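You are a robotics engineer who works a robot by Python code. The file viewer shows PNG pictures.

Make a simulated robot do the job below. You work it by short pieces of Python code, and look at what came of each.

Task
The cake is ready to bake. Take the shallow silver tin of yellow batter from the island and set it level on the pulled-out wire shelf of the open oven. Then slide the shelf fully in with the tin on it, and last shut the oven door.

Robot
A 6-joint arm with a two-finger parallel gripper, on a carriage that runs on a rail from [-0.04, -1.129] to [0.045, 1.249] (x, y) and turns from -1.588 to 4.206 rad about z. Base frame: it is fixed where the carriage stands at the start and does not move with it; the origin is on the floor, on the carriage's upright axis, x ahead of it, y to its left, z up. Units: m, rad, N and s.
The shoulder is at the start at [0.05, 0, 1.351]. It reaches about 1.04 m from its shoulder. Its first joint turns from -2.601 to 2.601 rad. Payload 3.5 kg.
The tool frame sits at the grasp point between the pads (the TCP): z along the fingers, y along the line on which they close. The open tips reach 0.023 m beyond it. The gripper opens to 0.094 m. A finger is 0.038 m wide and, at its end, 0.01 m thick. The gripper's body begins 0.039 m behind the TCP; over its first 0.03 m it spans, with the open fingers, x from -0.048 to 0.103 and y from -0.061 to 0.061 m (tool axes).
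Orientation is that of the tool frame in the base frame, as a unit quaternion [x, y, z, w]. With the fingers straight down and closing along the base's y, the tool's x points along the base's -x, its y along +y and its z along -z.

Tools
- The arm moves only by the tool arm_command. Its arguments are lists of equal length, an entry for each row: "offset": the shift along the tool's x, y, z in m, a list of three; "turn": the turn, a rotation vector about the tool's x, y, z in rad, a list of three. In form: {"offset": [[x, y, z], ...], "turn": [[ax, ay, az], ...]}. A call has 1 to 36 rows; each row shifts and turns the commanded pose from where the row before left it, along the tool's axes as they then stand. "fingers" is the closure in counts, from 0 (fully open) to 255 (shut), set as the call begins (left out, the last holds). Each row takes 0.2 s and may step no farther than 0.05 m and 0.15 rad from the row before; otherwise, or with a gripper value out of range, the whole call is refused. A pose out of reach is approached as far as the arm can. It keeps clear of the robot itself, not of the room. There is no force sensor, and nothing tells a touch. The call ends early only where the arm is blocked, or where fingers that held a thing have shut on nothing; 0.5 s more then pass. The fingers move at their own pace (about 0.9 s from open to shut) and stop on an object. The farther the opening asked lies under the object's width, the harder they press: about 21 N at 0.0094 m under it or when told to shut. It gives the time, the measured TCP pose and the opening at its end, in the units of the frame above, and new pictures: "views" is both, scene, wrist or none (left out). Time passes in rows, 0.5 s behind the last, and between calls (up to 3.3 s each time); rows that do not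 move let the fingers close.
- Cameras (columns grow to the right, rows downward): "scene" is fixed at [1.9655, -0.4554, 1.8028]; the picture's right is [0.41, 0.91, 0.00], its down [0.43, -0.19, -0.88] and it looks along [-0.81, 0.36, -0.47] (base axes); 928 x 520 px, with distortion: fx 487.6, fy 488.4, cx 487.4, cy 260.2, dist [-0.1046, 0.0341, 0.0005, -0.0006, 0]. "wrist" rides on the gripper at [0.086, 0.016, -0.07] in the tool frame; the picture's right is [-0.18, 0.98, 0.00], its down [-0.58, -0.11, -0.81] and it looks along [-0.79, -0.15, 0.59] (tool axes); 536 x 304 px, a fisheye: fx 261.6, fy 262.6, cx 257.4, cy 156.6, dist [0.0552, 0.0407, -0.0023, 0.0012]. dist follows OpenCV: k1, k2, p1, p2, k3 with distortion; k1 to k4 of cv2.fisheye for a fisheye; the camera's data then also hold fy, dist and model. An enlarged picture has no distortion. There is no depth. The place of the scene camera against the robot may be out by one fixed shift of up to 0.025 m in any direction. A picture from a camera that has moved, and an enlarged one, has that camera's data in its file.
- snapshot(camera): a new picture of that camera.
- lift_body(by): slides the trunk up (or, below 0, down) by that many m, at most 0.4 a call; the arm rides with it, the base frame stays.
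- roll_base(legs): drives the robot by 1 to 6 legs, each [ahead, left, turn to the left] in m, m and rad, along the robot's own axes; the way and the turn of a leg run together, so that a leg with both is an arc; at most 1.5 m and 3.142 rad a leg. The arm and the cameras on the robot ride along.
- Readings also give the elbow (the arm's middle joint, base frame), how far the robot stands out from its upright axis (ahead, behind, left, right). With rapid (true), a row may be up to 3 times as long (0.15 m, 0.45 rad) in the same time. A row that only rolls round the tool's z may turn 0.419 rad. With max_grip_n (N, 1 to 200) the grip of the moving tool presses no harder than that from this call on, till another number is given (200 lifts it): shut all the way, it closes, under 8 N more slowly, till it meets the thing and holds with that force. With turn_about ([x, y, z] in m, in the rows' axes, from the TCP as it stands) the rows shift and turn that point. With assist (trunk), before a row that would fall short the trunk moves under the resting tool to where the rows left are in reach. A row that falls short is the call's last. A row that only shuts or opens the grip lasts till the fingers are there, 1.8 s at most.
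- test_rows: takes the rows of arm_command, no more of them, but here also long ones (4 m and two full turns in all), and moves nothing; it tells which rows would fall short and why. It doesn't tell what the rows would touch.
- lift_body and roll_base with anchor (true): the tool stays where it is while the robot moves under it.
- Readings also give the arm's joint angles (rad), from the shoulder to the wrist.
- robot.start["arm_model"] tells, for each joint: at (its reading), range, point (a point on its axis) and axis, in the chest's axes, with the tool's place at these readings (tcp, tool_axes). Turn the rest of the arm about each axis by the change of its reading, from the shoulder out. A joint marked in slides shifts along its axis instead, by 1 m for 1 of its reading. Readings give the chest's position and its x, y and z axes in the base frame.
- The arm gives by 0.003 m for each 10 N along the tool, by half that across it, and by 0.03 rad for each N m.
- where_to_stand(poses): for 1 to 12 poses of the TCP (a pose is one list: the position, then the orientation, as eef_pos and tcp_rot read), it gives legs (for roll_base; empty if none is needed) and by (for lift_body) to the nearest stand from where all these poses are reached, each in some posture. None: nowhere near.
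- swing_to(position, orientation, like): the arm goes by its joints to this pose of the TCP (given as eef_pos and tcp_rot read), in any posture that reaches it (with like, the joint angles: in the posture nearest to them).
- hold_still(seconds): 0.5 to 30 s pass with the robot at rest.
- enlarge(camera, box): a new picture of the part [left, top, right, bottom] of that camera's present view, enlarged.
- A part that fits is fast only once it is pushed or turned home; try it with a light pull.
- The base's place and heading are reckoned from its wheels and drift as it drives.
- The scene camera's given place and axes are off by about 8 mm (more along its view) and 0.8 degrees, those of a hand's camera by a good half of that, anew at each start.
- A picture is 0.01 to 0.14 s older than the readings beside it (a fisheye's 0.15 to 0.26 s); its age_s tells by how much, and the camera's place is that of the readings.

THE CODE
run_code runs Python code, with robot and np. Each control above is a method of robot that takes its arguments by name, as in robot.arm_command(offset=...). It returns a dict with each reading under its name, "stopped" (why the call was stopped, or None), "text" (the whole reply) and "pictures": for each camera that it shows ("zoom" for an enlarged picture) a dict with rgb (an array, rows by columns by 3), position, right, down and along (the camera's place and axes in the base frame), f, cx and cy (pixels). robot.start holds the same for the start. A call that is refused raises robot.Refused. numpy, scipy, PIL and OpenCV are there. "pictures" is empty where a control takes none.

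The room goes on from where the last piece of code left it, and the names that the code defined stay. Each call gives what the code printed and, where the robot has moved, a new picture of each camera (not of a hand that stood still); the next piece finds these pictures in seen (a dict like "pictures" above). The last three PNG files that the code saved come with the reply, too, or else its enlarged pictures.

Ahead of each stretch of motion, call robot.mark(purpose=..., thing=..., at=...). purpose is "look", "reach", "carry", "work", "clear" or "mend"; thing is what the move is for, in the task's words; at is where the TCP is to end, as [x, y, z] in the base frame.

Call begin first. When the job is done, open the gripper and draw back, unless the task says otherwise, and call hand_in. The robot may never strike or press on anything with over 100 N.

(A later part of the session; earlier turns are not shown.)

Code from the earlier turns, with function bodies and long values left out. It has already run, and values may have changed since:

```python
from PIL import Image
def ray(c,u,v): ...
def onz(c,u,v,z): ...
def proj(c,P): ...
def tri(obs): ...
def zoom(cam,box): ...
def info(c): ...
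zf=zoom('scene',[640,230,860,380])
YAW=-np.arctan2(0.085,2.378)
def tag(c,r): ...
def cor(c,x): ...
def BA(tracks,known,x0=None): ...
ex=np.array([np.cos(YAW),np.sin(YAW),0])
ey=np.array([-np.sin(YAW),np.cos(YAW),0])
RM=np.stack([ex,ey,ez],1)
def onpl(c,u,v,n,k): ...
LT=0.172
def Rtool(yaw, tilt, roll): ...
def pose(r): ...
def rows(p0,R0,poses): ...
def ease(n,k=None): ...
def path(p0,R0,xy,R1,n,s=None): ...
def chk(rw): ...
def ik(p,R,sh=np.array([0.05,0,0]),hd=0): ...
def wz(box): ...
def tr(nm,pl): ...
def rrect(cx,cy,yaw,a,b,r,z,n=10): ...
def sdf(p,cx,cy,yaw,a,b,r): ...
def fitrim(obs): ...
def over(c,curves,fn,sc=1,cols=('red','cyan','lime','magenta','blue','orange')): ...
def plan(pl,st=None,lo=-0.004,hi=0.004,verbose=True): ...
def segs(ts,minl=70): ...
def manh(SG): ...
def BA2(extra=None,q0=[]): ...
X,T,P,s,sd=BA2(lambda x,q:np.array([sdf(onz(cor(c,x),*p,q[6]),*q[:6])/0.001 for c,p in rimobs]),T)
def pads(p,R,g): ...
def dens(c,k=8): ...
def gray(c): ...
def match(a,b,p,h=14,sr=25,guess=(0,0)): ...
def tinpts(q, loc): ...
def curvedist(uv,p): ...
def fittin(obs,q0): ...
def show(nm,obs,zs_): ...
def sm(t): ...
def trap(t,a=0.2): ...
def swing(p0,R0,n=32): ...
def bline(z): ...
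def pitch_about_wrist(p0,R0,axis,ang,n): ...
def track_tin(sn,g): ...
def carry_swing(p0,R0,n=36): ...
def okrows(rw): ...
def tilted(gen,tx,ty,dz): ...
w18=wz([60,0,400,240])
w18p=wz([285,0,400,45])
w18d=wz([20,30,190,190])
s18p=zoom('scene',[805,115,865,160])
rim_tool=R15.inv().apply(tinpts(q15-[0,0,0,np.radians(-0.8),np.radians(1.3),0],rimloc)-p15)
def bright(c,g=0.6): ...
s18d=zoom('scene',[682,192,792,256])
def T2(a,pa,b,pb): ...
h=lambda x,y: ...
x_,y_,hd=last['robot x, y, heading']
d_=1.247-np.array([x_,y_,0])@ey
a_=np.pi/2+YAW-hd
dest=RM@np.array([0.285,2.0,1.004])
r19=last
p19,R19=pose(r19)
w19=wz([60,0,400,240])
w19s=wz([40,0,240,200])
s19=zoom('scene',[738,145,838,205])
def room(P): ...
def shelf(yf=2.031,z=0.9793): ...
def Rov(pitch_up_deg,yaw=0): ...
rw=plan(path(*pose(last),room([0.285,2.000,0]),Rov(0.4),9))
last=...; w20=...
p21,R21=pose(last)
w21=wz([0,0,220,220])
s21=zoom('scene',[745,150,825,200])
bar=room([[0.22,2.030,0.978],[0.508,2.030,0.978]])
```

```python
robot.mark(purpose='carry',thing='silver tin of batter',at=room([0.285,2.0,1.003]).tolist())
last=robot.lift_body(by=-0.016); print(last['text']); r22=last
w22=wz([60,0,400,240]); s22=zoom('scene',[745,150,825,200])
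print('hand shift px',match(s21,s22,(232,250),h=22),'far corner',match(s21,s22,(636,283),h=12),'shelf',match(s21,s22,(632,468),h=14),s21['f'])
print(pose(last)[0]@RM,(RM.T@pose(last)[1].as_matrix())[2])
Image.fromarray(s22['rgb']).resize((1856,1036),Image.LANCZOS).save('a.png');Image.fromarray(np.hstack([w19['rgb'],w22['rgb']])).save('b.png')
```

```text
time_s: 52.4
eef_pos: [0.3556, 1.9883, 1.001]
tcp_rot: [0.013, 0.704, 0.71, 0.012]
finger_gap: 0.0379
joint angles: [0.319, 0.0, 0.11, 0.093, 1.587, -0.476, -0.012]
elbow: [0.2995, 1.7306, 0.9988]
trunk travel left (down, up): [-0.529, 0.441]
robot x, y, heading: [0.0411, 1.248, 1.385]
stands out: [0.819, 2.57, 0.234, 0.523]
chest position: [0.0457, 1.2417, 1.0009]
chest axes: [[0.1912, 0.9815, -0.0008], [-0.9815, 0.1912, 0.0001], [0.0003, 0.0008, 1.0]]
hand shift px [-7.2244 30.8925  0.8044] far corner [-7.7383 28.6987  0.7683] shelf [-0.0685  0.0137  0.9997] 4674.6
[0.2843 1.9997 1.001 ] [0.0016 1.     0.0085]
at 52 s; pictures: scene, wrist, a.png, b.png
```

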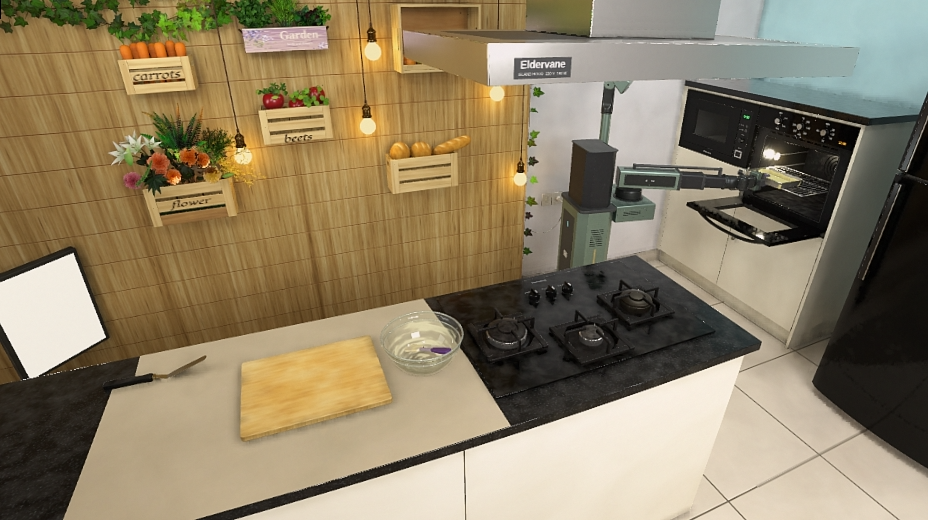

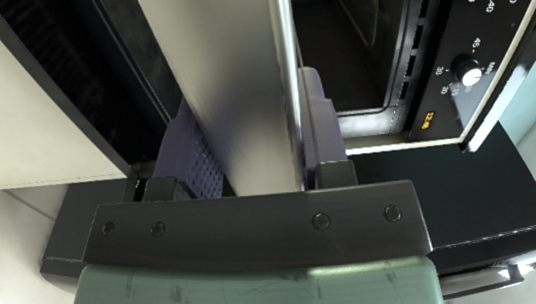

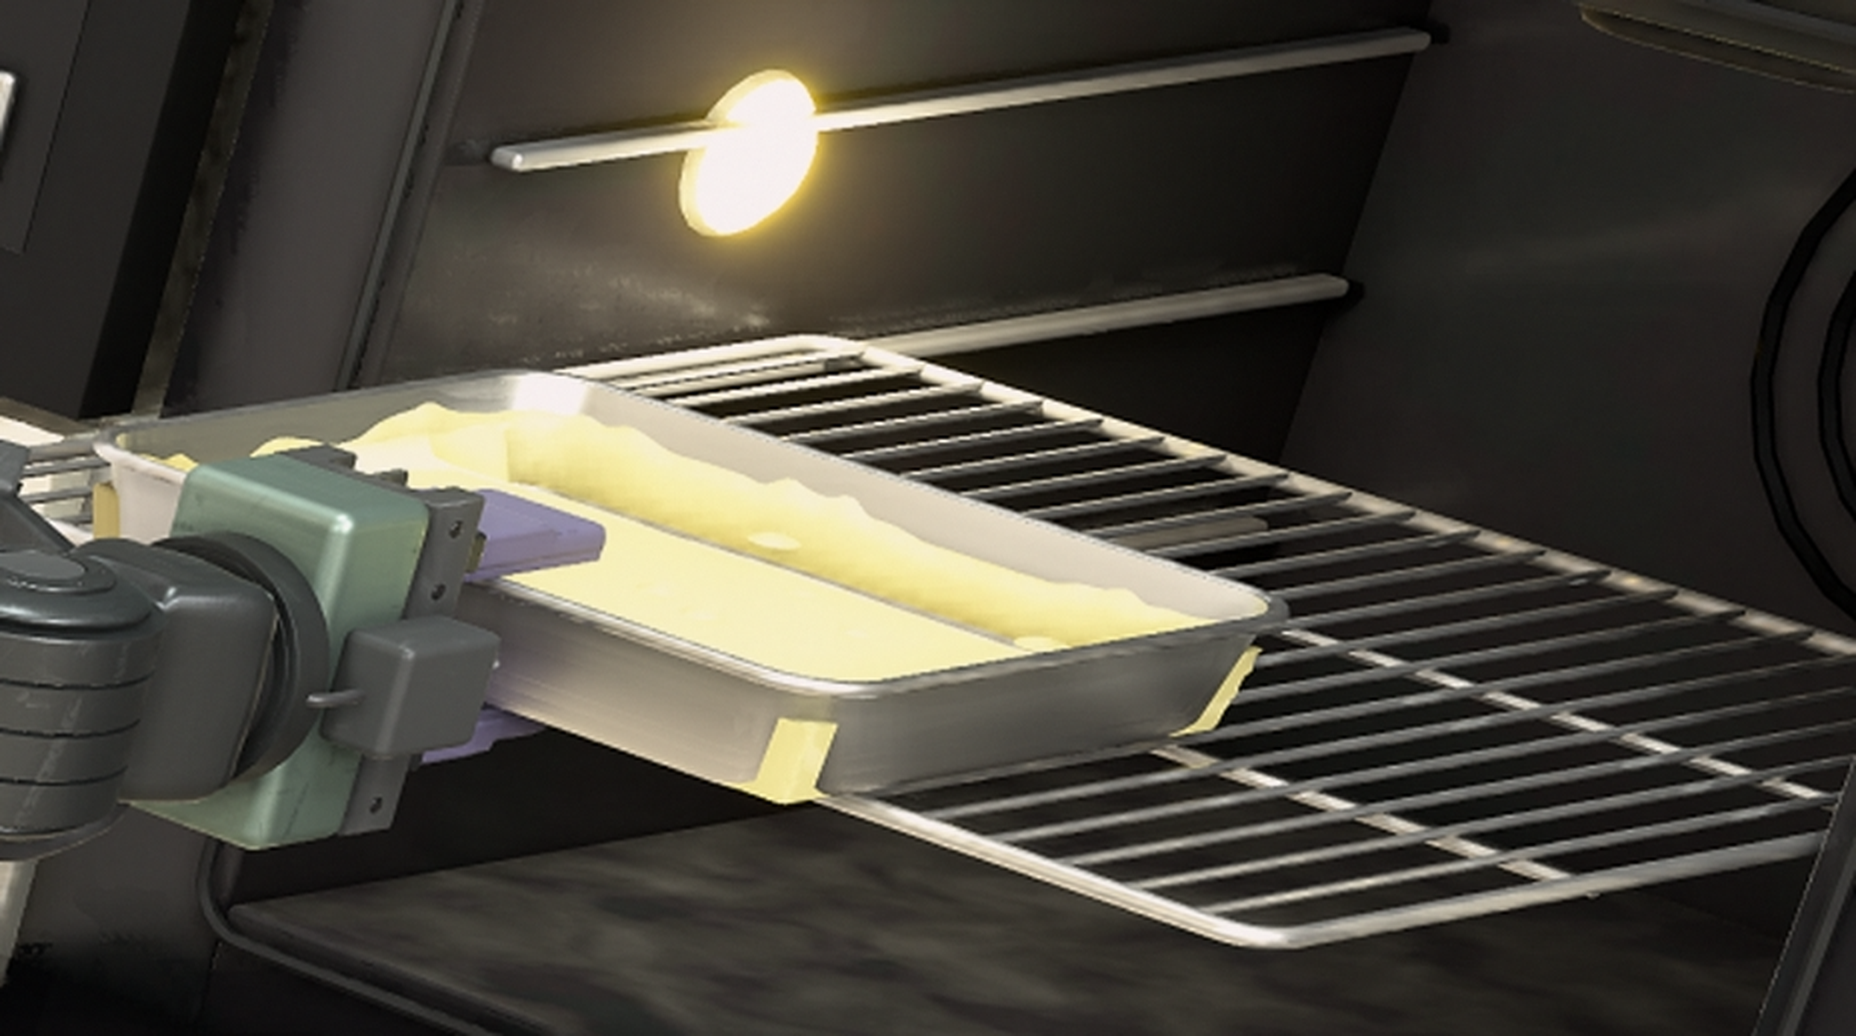

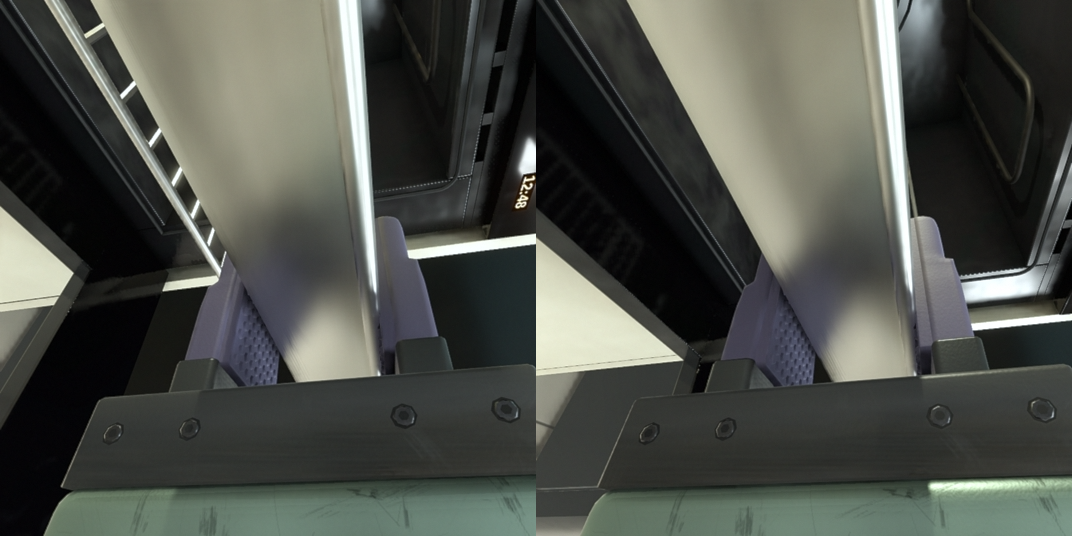

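```python
robot.mark(purpose='clear',thing='silver tin of batter',at=room([0.285,1.948,1.0]).tolist())
last=robot.arm_command(offset=[[0,0,0]],turn=[[0,0,0]],fingers=100,views='none'); print(last['text']); r23=last
s23=zoom('scene',[745,150,825,200]); w23=wz([60,0,400,240])
m1,m2=match(s22,s23,(408,350),h=14),match(s22,s23,(628,308),h=12); print('near corner',m1,'far corner',m2)
if last['finger_gap']>0.05 and abs(m1[1])<9:
    rw=plan(path(*pose(last),room([0.285,1.948,0]),Rov(0.0),6))
    if rw:
        last=robot.arm_command(**rw); print(last['text']); r24=last
s24=zoom('scene',[745,150,825,200]); w24=wz([60,0,400,240]); p24,R24=pose(last); print(p24@RM)
print('near corner',match(s23,s24,(408,350),h=14),'shelf',match(s21,s24,(632,468),h=14))
Image.fromarray(s24['rgb']).resize((1856,1036),Image.LANCZOS).save('a.png')
p22,R22=pose(r22); over(w24,[p22+R22.apply(rim_tool),bar]+pads(p24,R24,0.02),'b.png',2)
```

```text
time_s: 53.8
eef_pos: [0.3558, 1.9891, 1.0048]
tcp_rot: [0.014, 0.704, 0.71, 0.011]
finger_gap: 0.0567
joint angles: [0.319, 0.0, 0.11, 0.094, 1.587, -0.476, -0.01]
elbow: [0.3002, 1.7318, 1.0053]
joints allow a turn about the tool's z of: [2.967, -2.967]
trunk travel left (down, up): [-0.529, 0.441]
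robot x, y, heading: [0.0411, 1.248, 1.385]
stands out: [0.819, 2.57, 0.234, 0.523]
chest position: [0.0453, 1.2408, 1.0029]
chest axes: [[0.1912, 0.9815, -0.0001], [-0.9815, 0.1912, 0.0], [0.0, 0.0001, 1.0]]
near corner [-0.2345  1.6765  0.9743] far corner [-1.67    2.8317  0.9684]
dz ok: [-1.  -0.5  0.   0.5  1.   1.5  2.   2.5  3.   3.5  4. ]
max step 0.0119 0.002 6
time_s: 55.5
eef_pos: [0.3544, 1.9354, 1.0025]
tcp_rot: [0.011, 0.707, 0.707, 0.016]
finger_gap: 0.0567
joint angles: [0.363, 0.0, 0.087, 0.07, 1.573, -0.52, -0.005]
elbow: [0.2968, 1.681, 1.0023]
joints allow a turn about the tool's z of: [2.967, -2.967]
trunk travel left (down, up): [-0.529, 0.441]
robot x, y, heading: [0.0411, 1.248, 1.385]
stands out: [0.766, 2.57, 0.234, 0.523]
chest position: [0.0453, 1.2408, 1.0029]
chest axes: [[0.1912, 0.9815, 0.0], [-0.9815, 0.1912, 0.0], [0.0, 0.0, 1.0]]
[0.285  1.9468 1.0025]
near corner [ 0.0308 -0.01    0.9974] shelf [-0.2113  0.0142  0.9985]
at 55 s; pictures: scene, wrist, a.png, b.png
```

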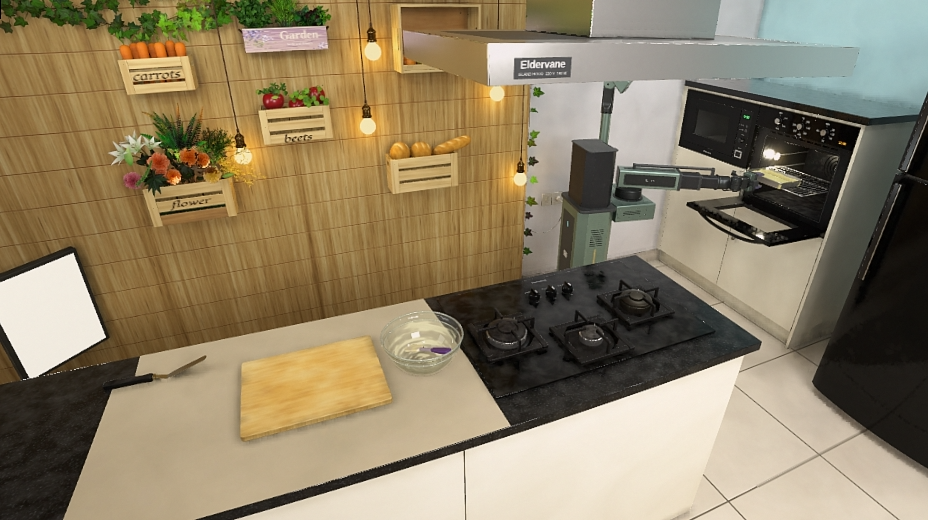

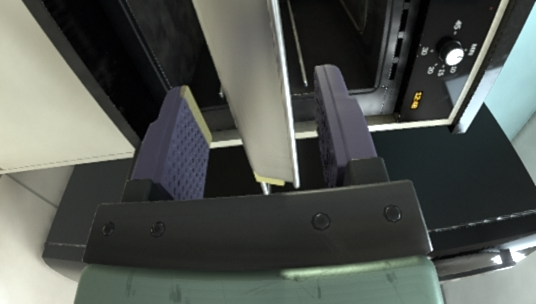

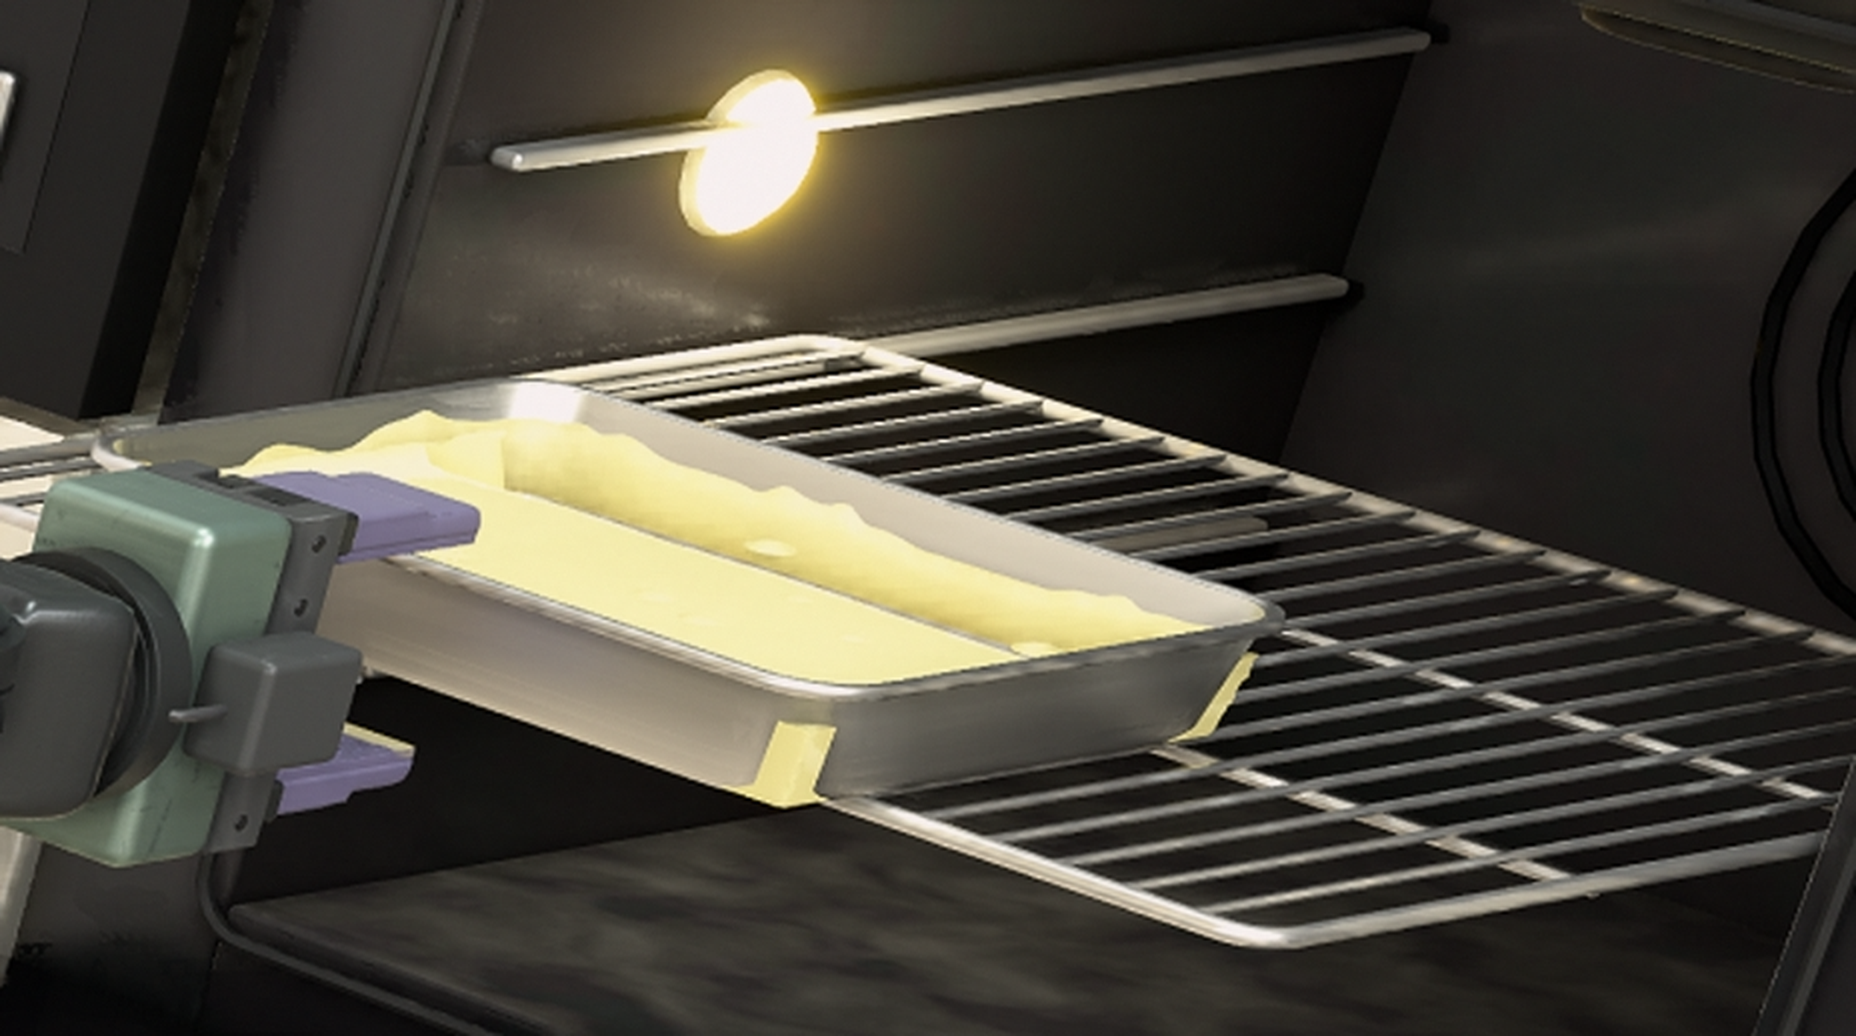

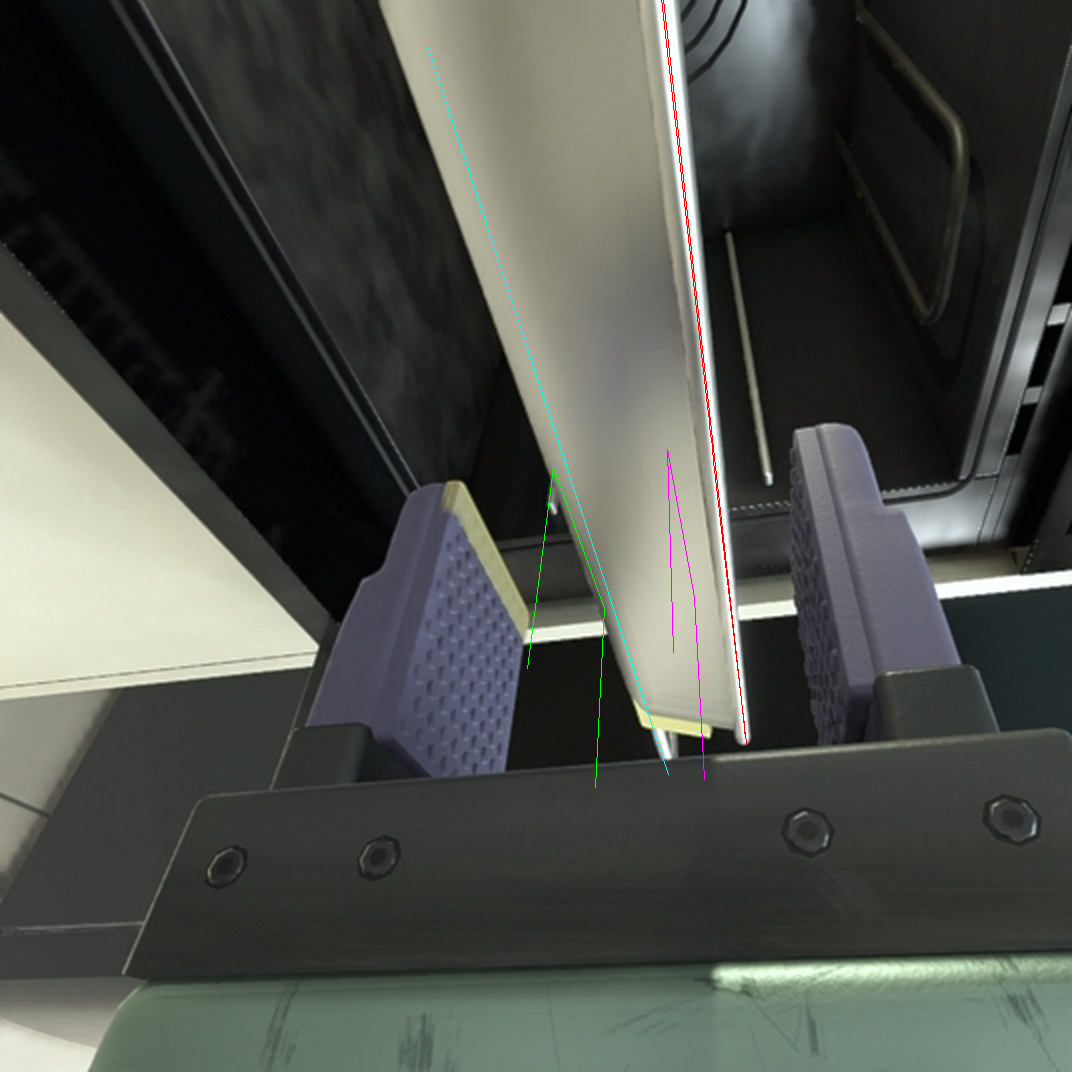

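```python
def wposes(lst,zw):
    # lst: (room x, room y of TCP, pitch up deg)
    out=[]
    for x,y,a in lst:
        R=Rov(a); p=room([x,y,0]); p[2]=zw+LT*R.apply([0,0,1])[2]; out.append((p,R))
    return out
def zwrist():
    p,R=pose(last); return (p-LT*R.apply([0,0,1]))[2]
robot.mark(purpose='carry',thing='silver tin of batter',at=room([0.285,2.058,1.004]).tolist())
last=robot.arm_command(offset=[[0,0,0]],turn=[[0,0,0]],fingers=255,views='none'); print(last['finger_gap'])
if last['finger_gap']<0.004:
    lst=[(0.285,1.951,-0.4),(0.285,1.956,-0.8),(0.285,1.961,-0.7),(0.285,1.965,-0.3),(0.285,1.970,0.0),(0.285,1.976,0.2),(0.285,1.982,0.35),(0.285,1.985,0.4)]
    rw=plan(wposes(lst,zwrist()))
    if rw: last=robot.arm_command(**rw); print(last['text']); r25=last
s25=zoom('scene',[745,150,825,200]); w25=wz([60,0,400,240]); print(pose(last)[0]@RM)
def moved(a,b,p,z,guess=(0,0),h=14,sr=45):
    m=match(a,b,p,h=h,sr=sr,guess=guess); return (onz(cor(b,X),p[0]+m[0],p[1]+m[1],z)-onz(cor(a,X),*p,z))@RM,m
print('tin far corner',moved(s24,s25,(603,352),0.99,(20,0)),'near',moved(s24,s25,(396,380),0.99,(20,0)),'shelf',moved(s24,s25,(632,468),0.979,(10,0),sr=30))
Image.fromarray(np.vstack([s24['rgb'],s25['rgb']])).save('a.png');Image.fromarray(w25['rgb']).save('b.png')
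```

```text
0.0
dz ok: [-2.5 -2.  -1.5 -1.  -0.5  0.   0.5  1.   1.5  2.   2.5  3. ]
max step 0.006 0.01 8
time_s: 58.5
eef_pos: [0.3552, 1.9727, 1.0046]
tcp_rot: [0.013, 0.705, 0.709, 0.007]
finger_gap: 0.0
joint angles: [0.333, 0.0, 0.103, 0.087, 1.583, -0.497, -0.003]
elbow: [0.2973, 1.7141, 1.0082]
joints allow a turn about the tool's z of: [2.967, -2.967]
trunk travel left (down, up): [-0.529, 0.441]
robot x, y, heading: [0.0411, 1.248, 1.385]
stands out: [0.803, 2.57, 0.234, 0.523]
chest position: [0.0453, 1.2406, 1.0029]
chest axes: [[0.1912, 0.9815, 0.0002], [-0.9815, 0.1912, 0.0], [0.0, -0.0002, 1.0]]
[0.2845 1.9841 1.0046]
tin far corner (array([-0.0008,  0.0218,  0.    ]), array([25.9551, -5.0269,  0.9886])) near (array([-0.    ,  0.0215,  0.    ]), array([28.0974, -4.6822,  0.9219])) shelf (array([0.0001, 0.0003, 0.    ]), array([0.6761, 0.0064, 0.9988]))
at 58 s; pictures: scene, wrist, a.png, b.png
```

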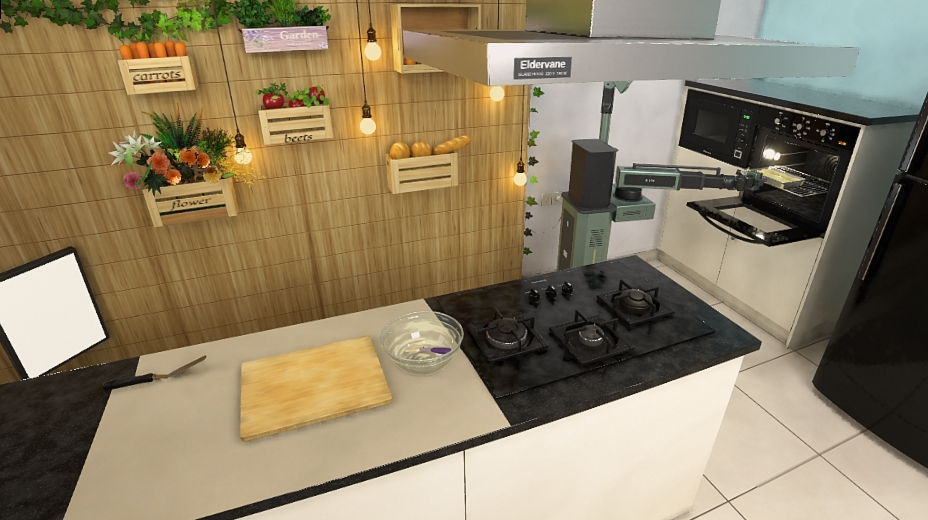

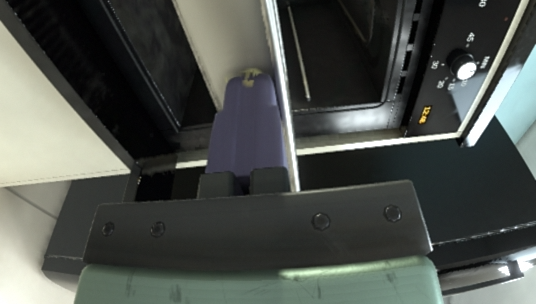

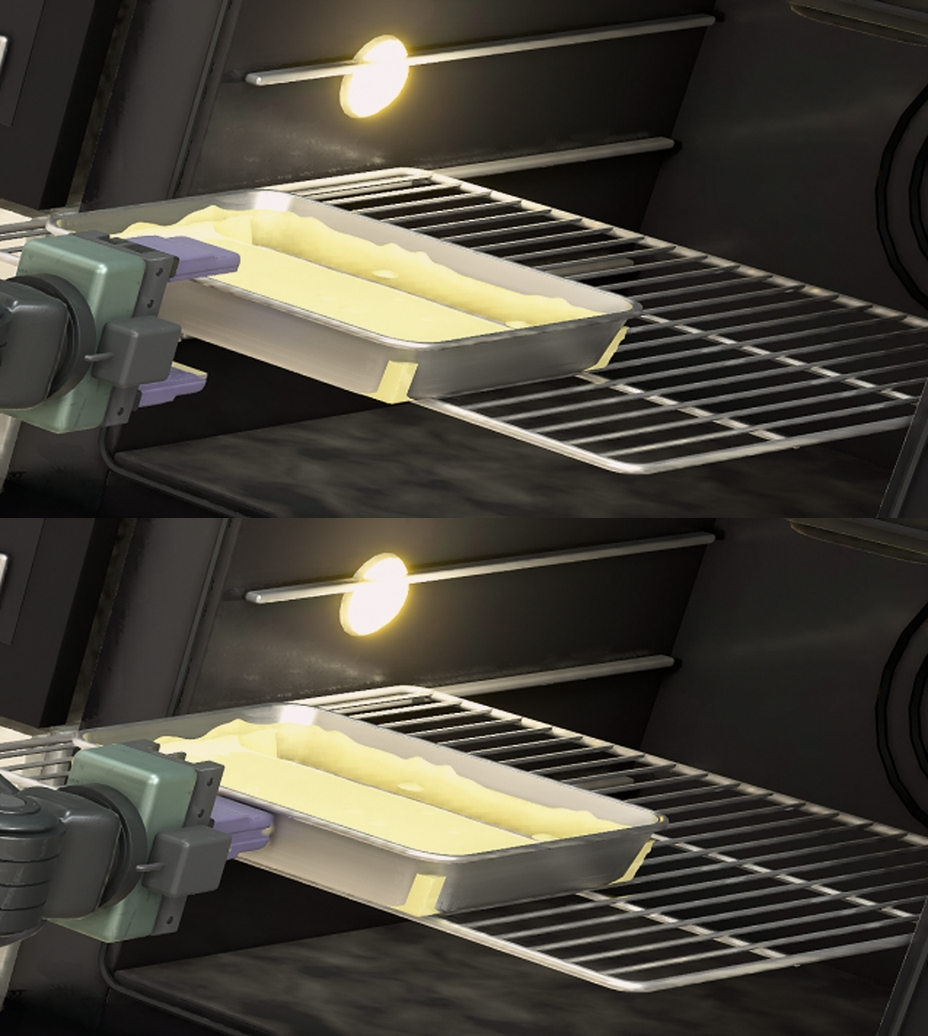

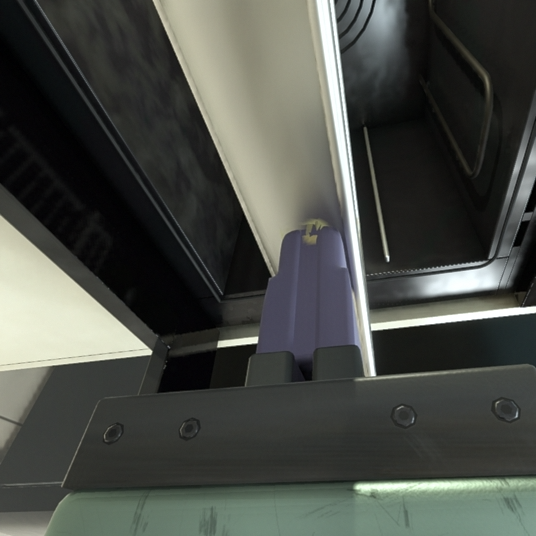

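```python
ts=ease(9)
lst=[(0.285,1.985+0.075*t,0.4+0.35*np.sin(np.pi*min(1,t**1.5))-0.2*t**6) for t in ts]
rw=plan(wposes(lst,zwrist()))
robot.mark(purpose='carry',thing='silver tin of batter',at=room([0.285,2.06,1.004]).tolist())
if rw: last=robot.arm_command(**rw); print(last['text']); r26=last
s26=zoom('scene',[745,150,825,200]); w26=wz([60,0,400,240]); print(pose(last)[0]@RM)
print('tin far corner',moved(s24,s26,(603,352),0.99,(115,-20)),'near',moved(s24,s26,(396,380),0.99,(120,-20)),'shelf',moved(s24,s26,(632,468),0.979,(10,0),sr=30))
print('rear wall',onpl(cor(s21,X),*h(1322,350),ex,0.066)@RM,onpl(cor(s21,X),*h(1400,110),ex,0.066)@RM,'rail',onpl(cor(s21,X),*h(497,157),ex,0.071)@RM,onpl(cor(s21,X),*h(1428,39),ex,0.071)@RM,'cav front',onpl(cor(s21,X),*h(230,910),ex,0.066)@RM)
Image.fromarray(s26['rgb']).resize((1856,1036),Image.LANCZOS).save('a.png');over(w26,[bar],'b.png',2)
```

```text
dz ok: [-2.5 -2.  -1.5 -1.  -0.5  0.   0.5  1.   1.5  2.   2.5]
max step 0.0117 0.011 9
time_s: 60.6
eef_pos: [0.3592, 2.05, 1.0043]
tcp_rot: [0.011, 0.704, 0.71, 0.015]
finger_gap: 0.0
joint angles: [0.278, 0.0, 0.136, 0.122, 1.59, -0.433, -0.023]
elbow: [0.3076, 1.7876, 1.0027]
joints allow a turn about the tool's z of: [2.967, -2.967]
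trunk travel left (down, up): [-0.529, 0.441]
robot x, y, heading: [0.0411, 1.248, 1.385]
stands out: [0.878, 2.57, 0.234, 0.523]
chest position: [0.0453, 1.2405, 1.0029]
chest axes: [[0.1912, 0.9815, 0.0003], [-0.9815, 0.1912, 0.0], [0.0, -0.0003, 1.0]]
[0.2857 2.0615 1.0043]
tin far corner (array([-0.0007,  0.1006,  0.    ]), array([123.8005, -21.2551,   0.9458])) near (array([-0.0017,  0.1013,  0.    ]), array([128.1093, -22.6896,   0.9194])) shelf (array([0.0002, 0.0006, 0.    ]), array([ 1.1893, -0.0405,  0.9986]))
rear wall [0.066  2.6698 0.9481] [0.066  2.6689 1.0267] rail [0.071  2.2506 1.0533] [0.071  2.6632 1.0513] cav front [0.066  2.2346 0.8137]
at 61 s; pictures: scene, wrist, a.png, b.png
```

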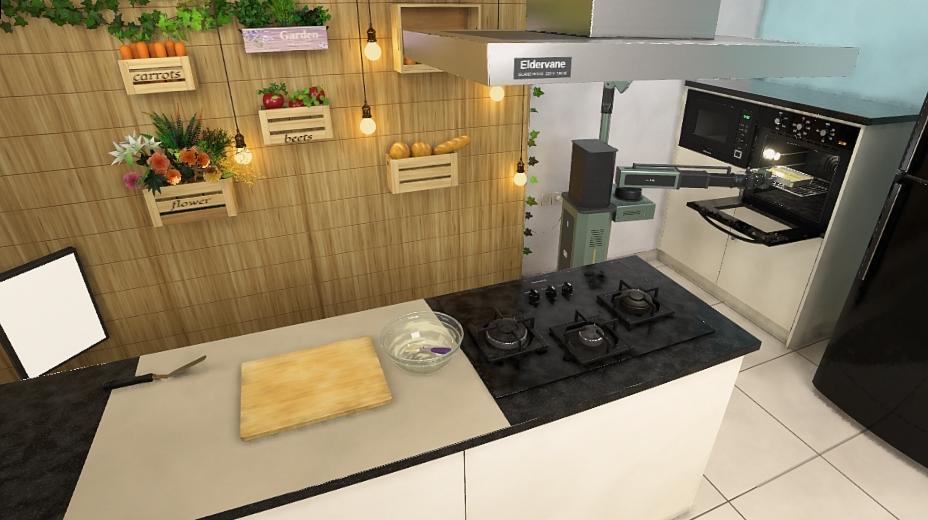

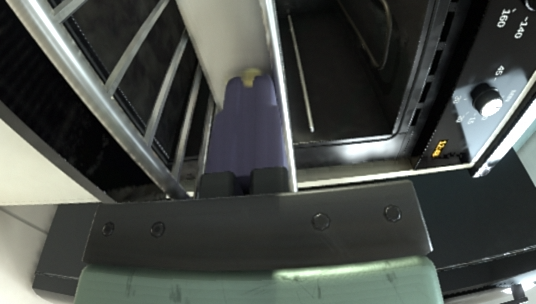

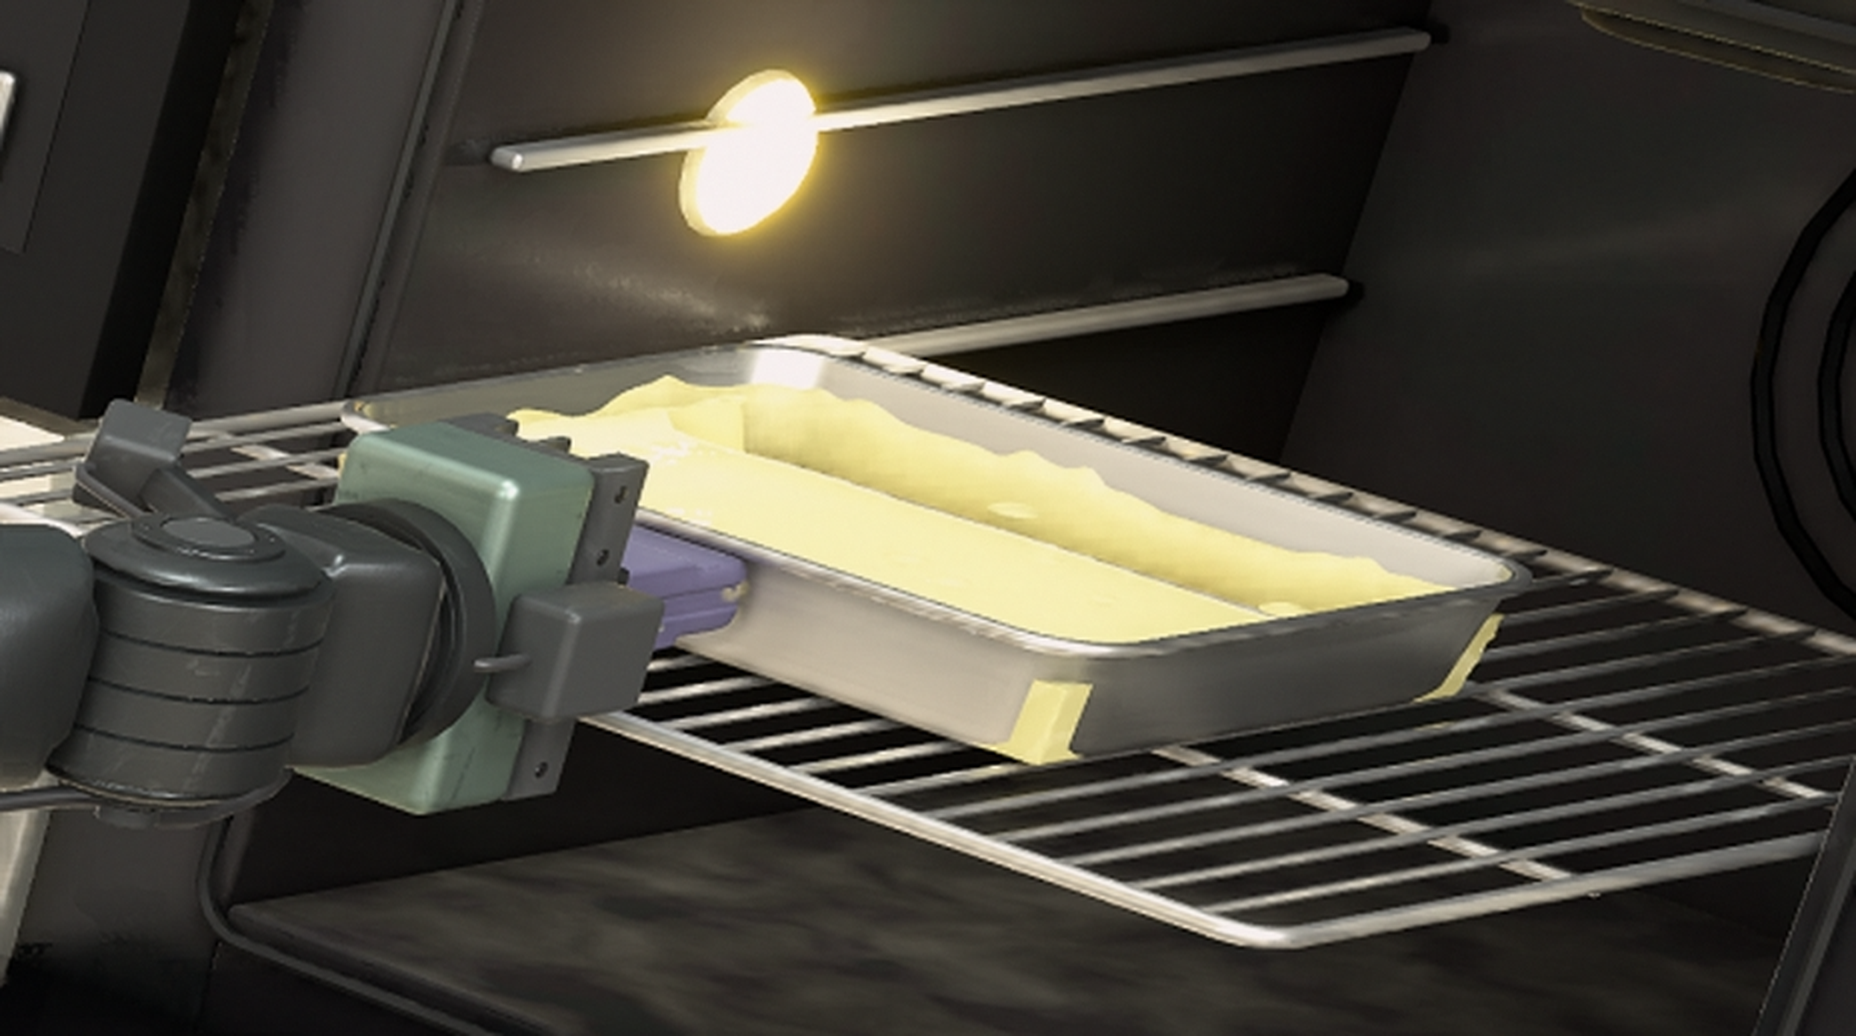

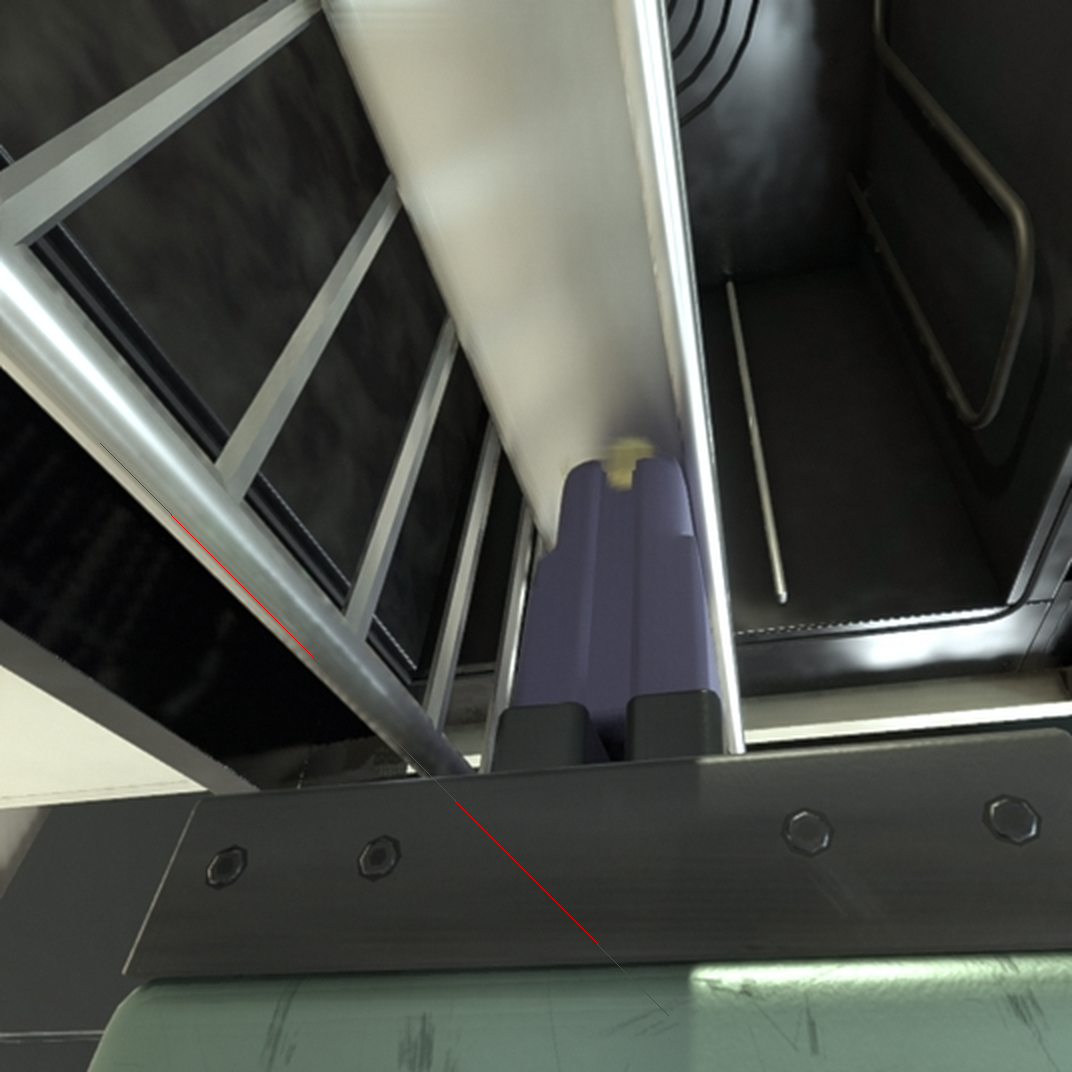

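```python
zw=zwrist(); print(zw); A=-np.degrees(np.arcsin((1.003-0.9795)/0.195))
lst=[(0.285,y,a) for y,a in [(2.056,0.1),(2.045,0),(2.028,0),(2.011,0),(1.999,-0.6),(1.993,-2.5),(1.992,-5.0),(1.994,A+0.4),(1.996,A)]]
rw=plan(wposes(lst,zw))
robot.mark(purpose='reach',thing='wire shelf',at=room([0.285,1.996,0.982]).tolist())
if rw: last=robot.arm_command(**rw); print(last['text']); r27=last
p27,R27=pose(last); print('tip',(p27+R27.apply([0,0,0.023]))@RM)
s27=zoom('scene',[745,150,825,200]); w27=wz([150,0,350,200]); s27b=zoom('scene',[752,140,847,205])
print('tin',moved(s26,s27,(524,357),0.99,sr=10),'shelf',moved(s24,s27,(632,468),0.979,sr=10))
Image.fromarray(s27['rgb']).save('a.png');over(w27,[bar],'b.png',1)
```

```text
1.0028229555767543
dz ok: [-3.  -2.5 -2.  -1.5 -1.  -0.5  0.   0.5  1.   1.5  2.   2.5]
max step 0.017 0.044 9
time_s: 62.8
eef_pos: [0.3563, 1.9859, 0.9817]
tcp_rot: [0.012, 0.748, 0.663, 0.012]
finger_gap: 0.0
joint angles: [0.323, 0.0, 0.108, 0.094, 1.309, -0.492, 0.23]
elbow: [0.3019, 1.7288, 1.0021]
joints allow a turn about the tool's z of: [2.793, -3.142]
trunk travel left (down, up): [-0.529, 0.441]
robot x, y, heading: [0.0411, 1.248, 1.385]
stands out: [0.816, 2.57, 0.234, 0.523]
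chest position: [0.0443, 1.2408, 1.0026]
chest axes: [[0.1912, 0.9815, 0.0], [-0.9815, 0.1912, 0.0], [0.0, 0.0, 1.0]]
tip [0.2851 2.0202 0.9789]
tin (array([ 0.0002, -0.0002,  0.    ]), array([0.0735, 0.1769, 0.9928])) shelf (array([0.0001, 0.0004, 0.    ]), array([ 0.7094, -0.0586,  0.9918]))
at 63 s; pictures: scene, wrist, a.png, b.png
```

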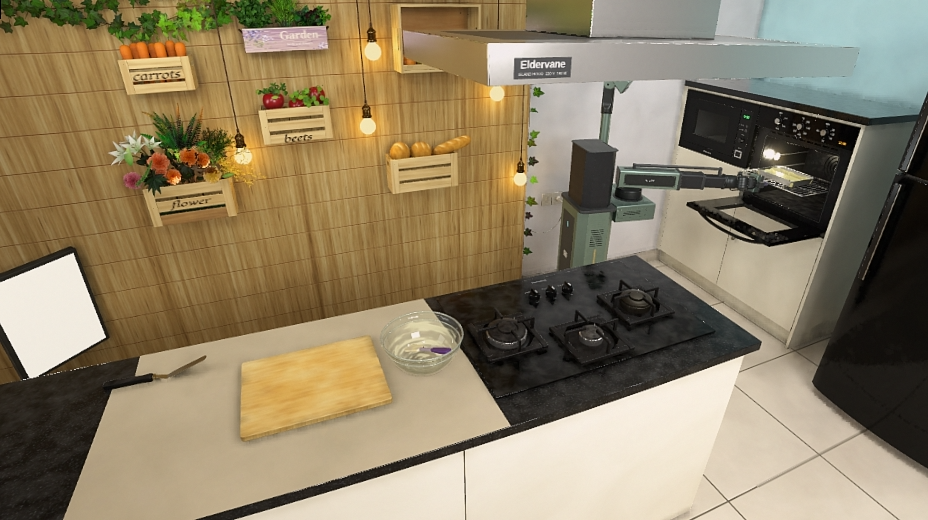

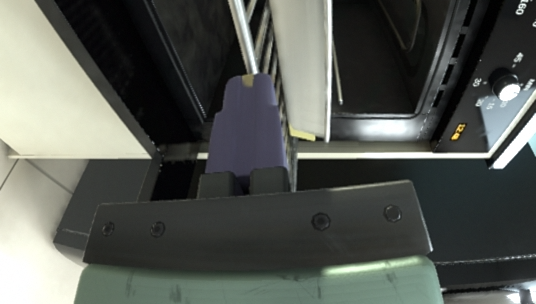

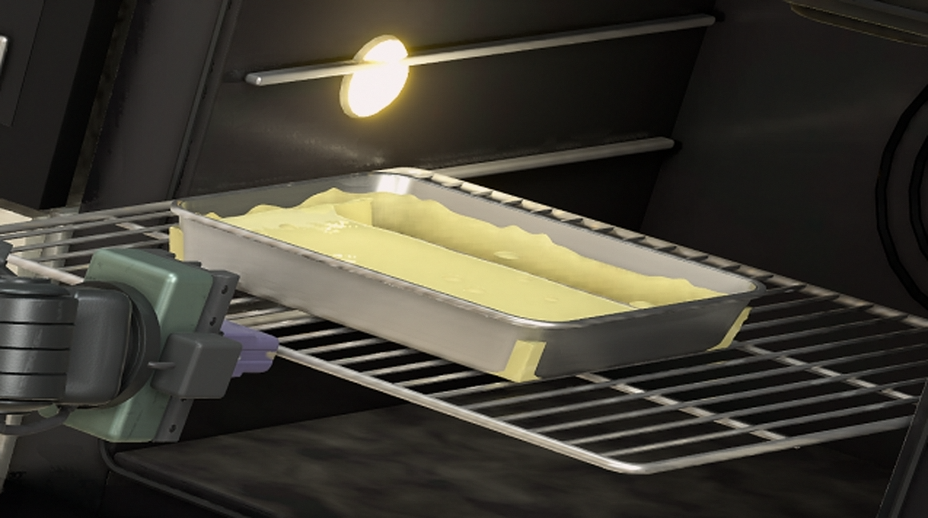

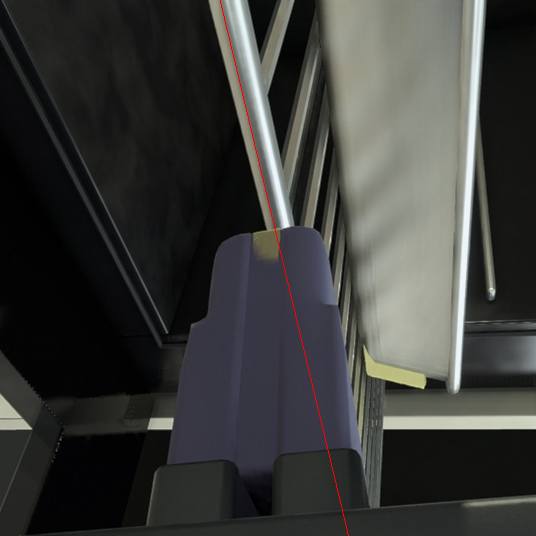

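```python
zw=zwrist(); y0=(pose(last)[0]@RM)[1]
lst=[(0.285,y0+(2.233-y0)*t,A) for t in ease(20,7)]
rw=plan(wposes(lst,zw))
robot.mark(purpose='work',thing='wire shelf',at=room([0.285,2.233,0.982]).tolist())
if rw: last=robot.arm_command(**rw); print(last['text']); r28=last
p28,R28=pose(last); print('tcp',p28@RM,'tip',(p28+R28.apply([0,0,0.023]))@RM)
s28=zoom('scene',[752,140,847,205]); w28=wz([150,0,350,200])
yb=((p28+R28.apply([0,0,0.023]))@RM)[1]+0.0035
over(s28,[shelf(yb,0.979)],'a.png',2);over(w28,[room([[0.22,yb,0.9795],[0.5,yb,0.9795]])],'b.png',1)
```

```text
dz ok: [-2.  -1.5 -1.  -0.5  0.   0.5  1.   1.5  2. ]
max step 0.0175 0.003 20
time_s: 66.9
eef_pos: [0.3645, 2.2131, 0.9819]
tcp_rot: [0.013, 0.75, 0.661, 0.013]
finger_gap: 0.0
joint angles: [0.192, 0.0, 0.213, 0.199, 1.21, -0.37, 0.337]
elbow: [0.3208, 1.9496, 1.0032]
joints allow a turn about the tool's z of: [2.618, -3.316]
trunk travel left (down, up): [-0.529, 0.441]
robot x, y, heading: [0.0411, 1.2478, 1.385]
stands out: [1.041, 2.57, 0.234, 0.524]
chest position: [0.0436, 1.24, 1.0027]
chest axes: [[0.1916, 0.9815, 0.0013], [-0.9815, 0.1916, 0.0001], [-0.0001, -0.0013, 1.0]]
tcp [0.2852 2.2247 0.9819] tip [0.2852 2.2475 0.979 ]
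at 67 s; pictures: scene, wrist, a.png, b.png
```

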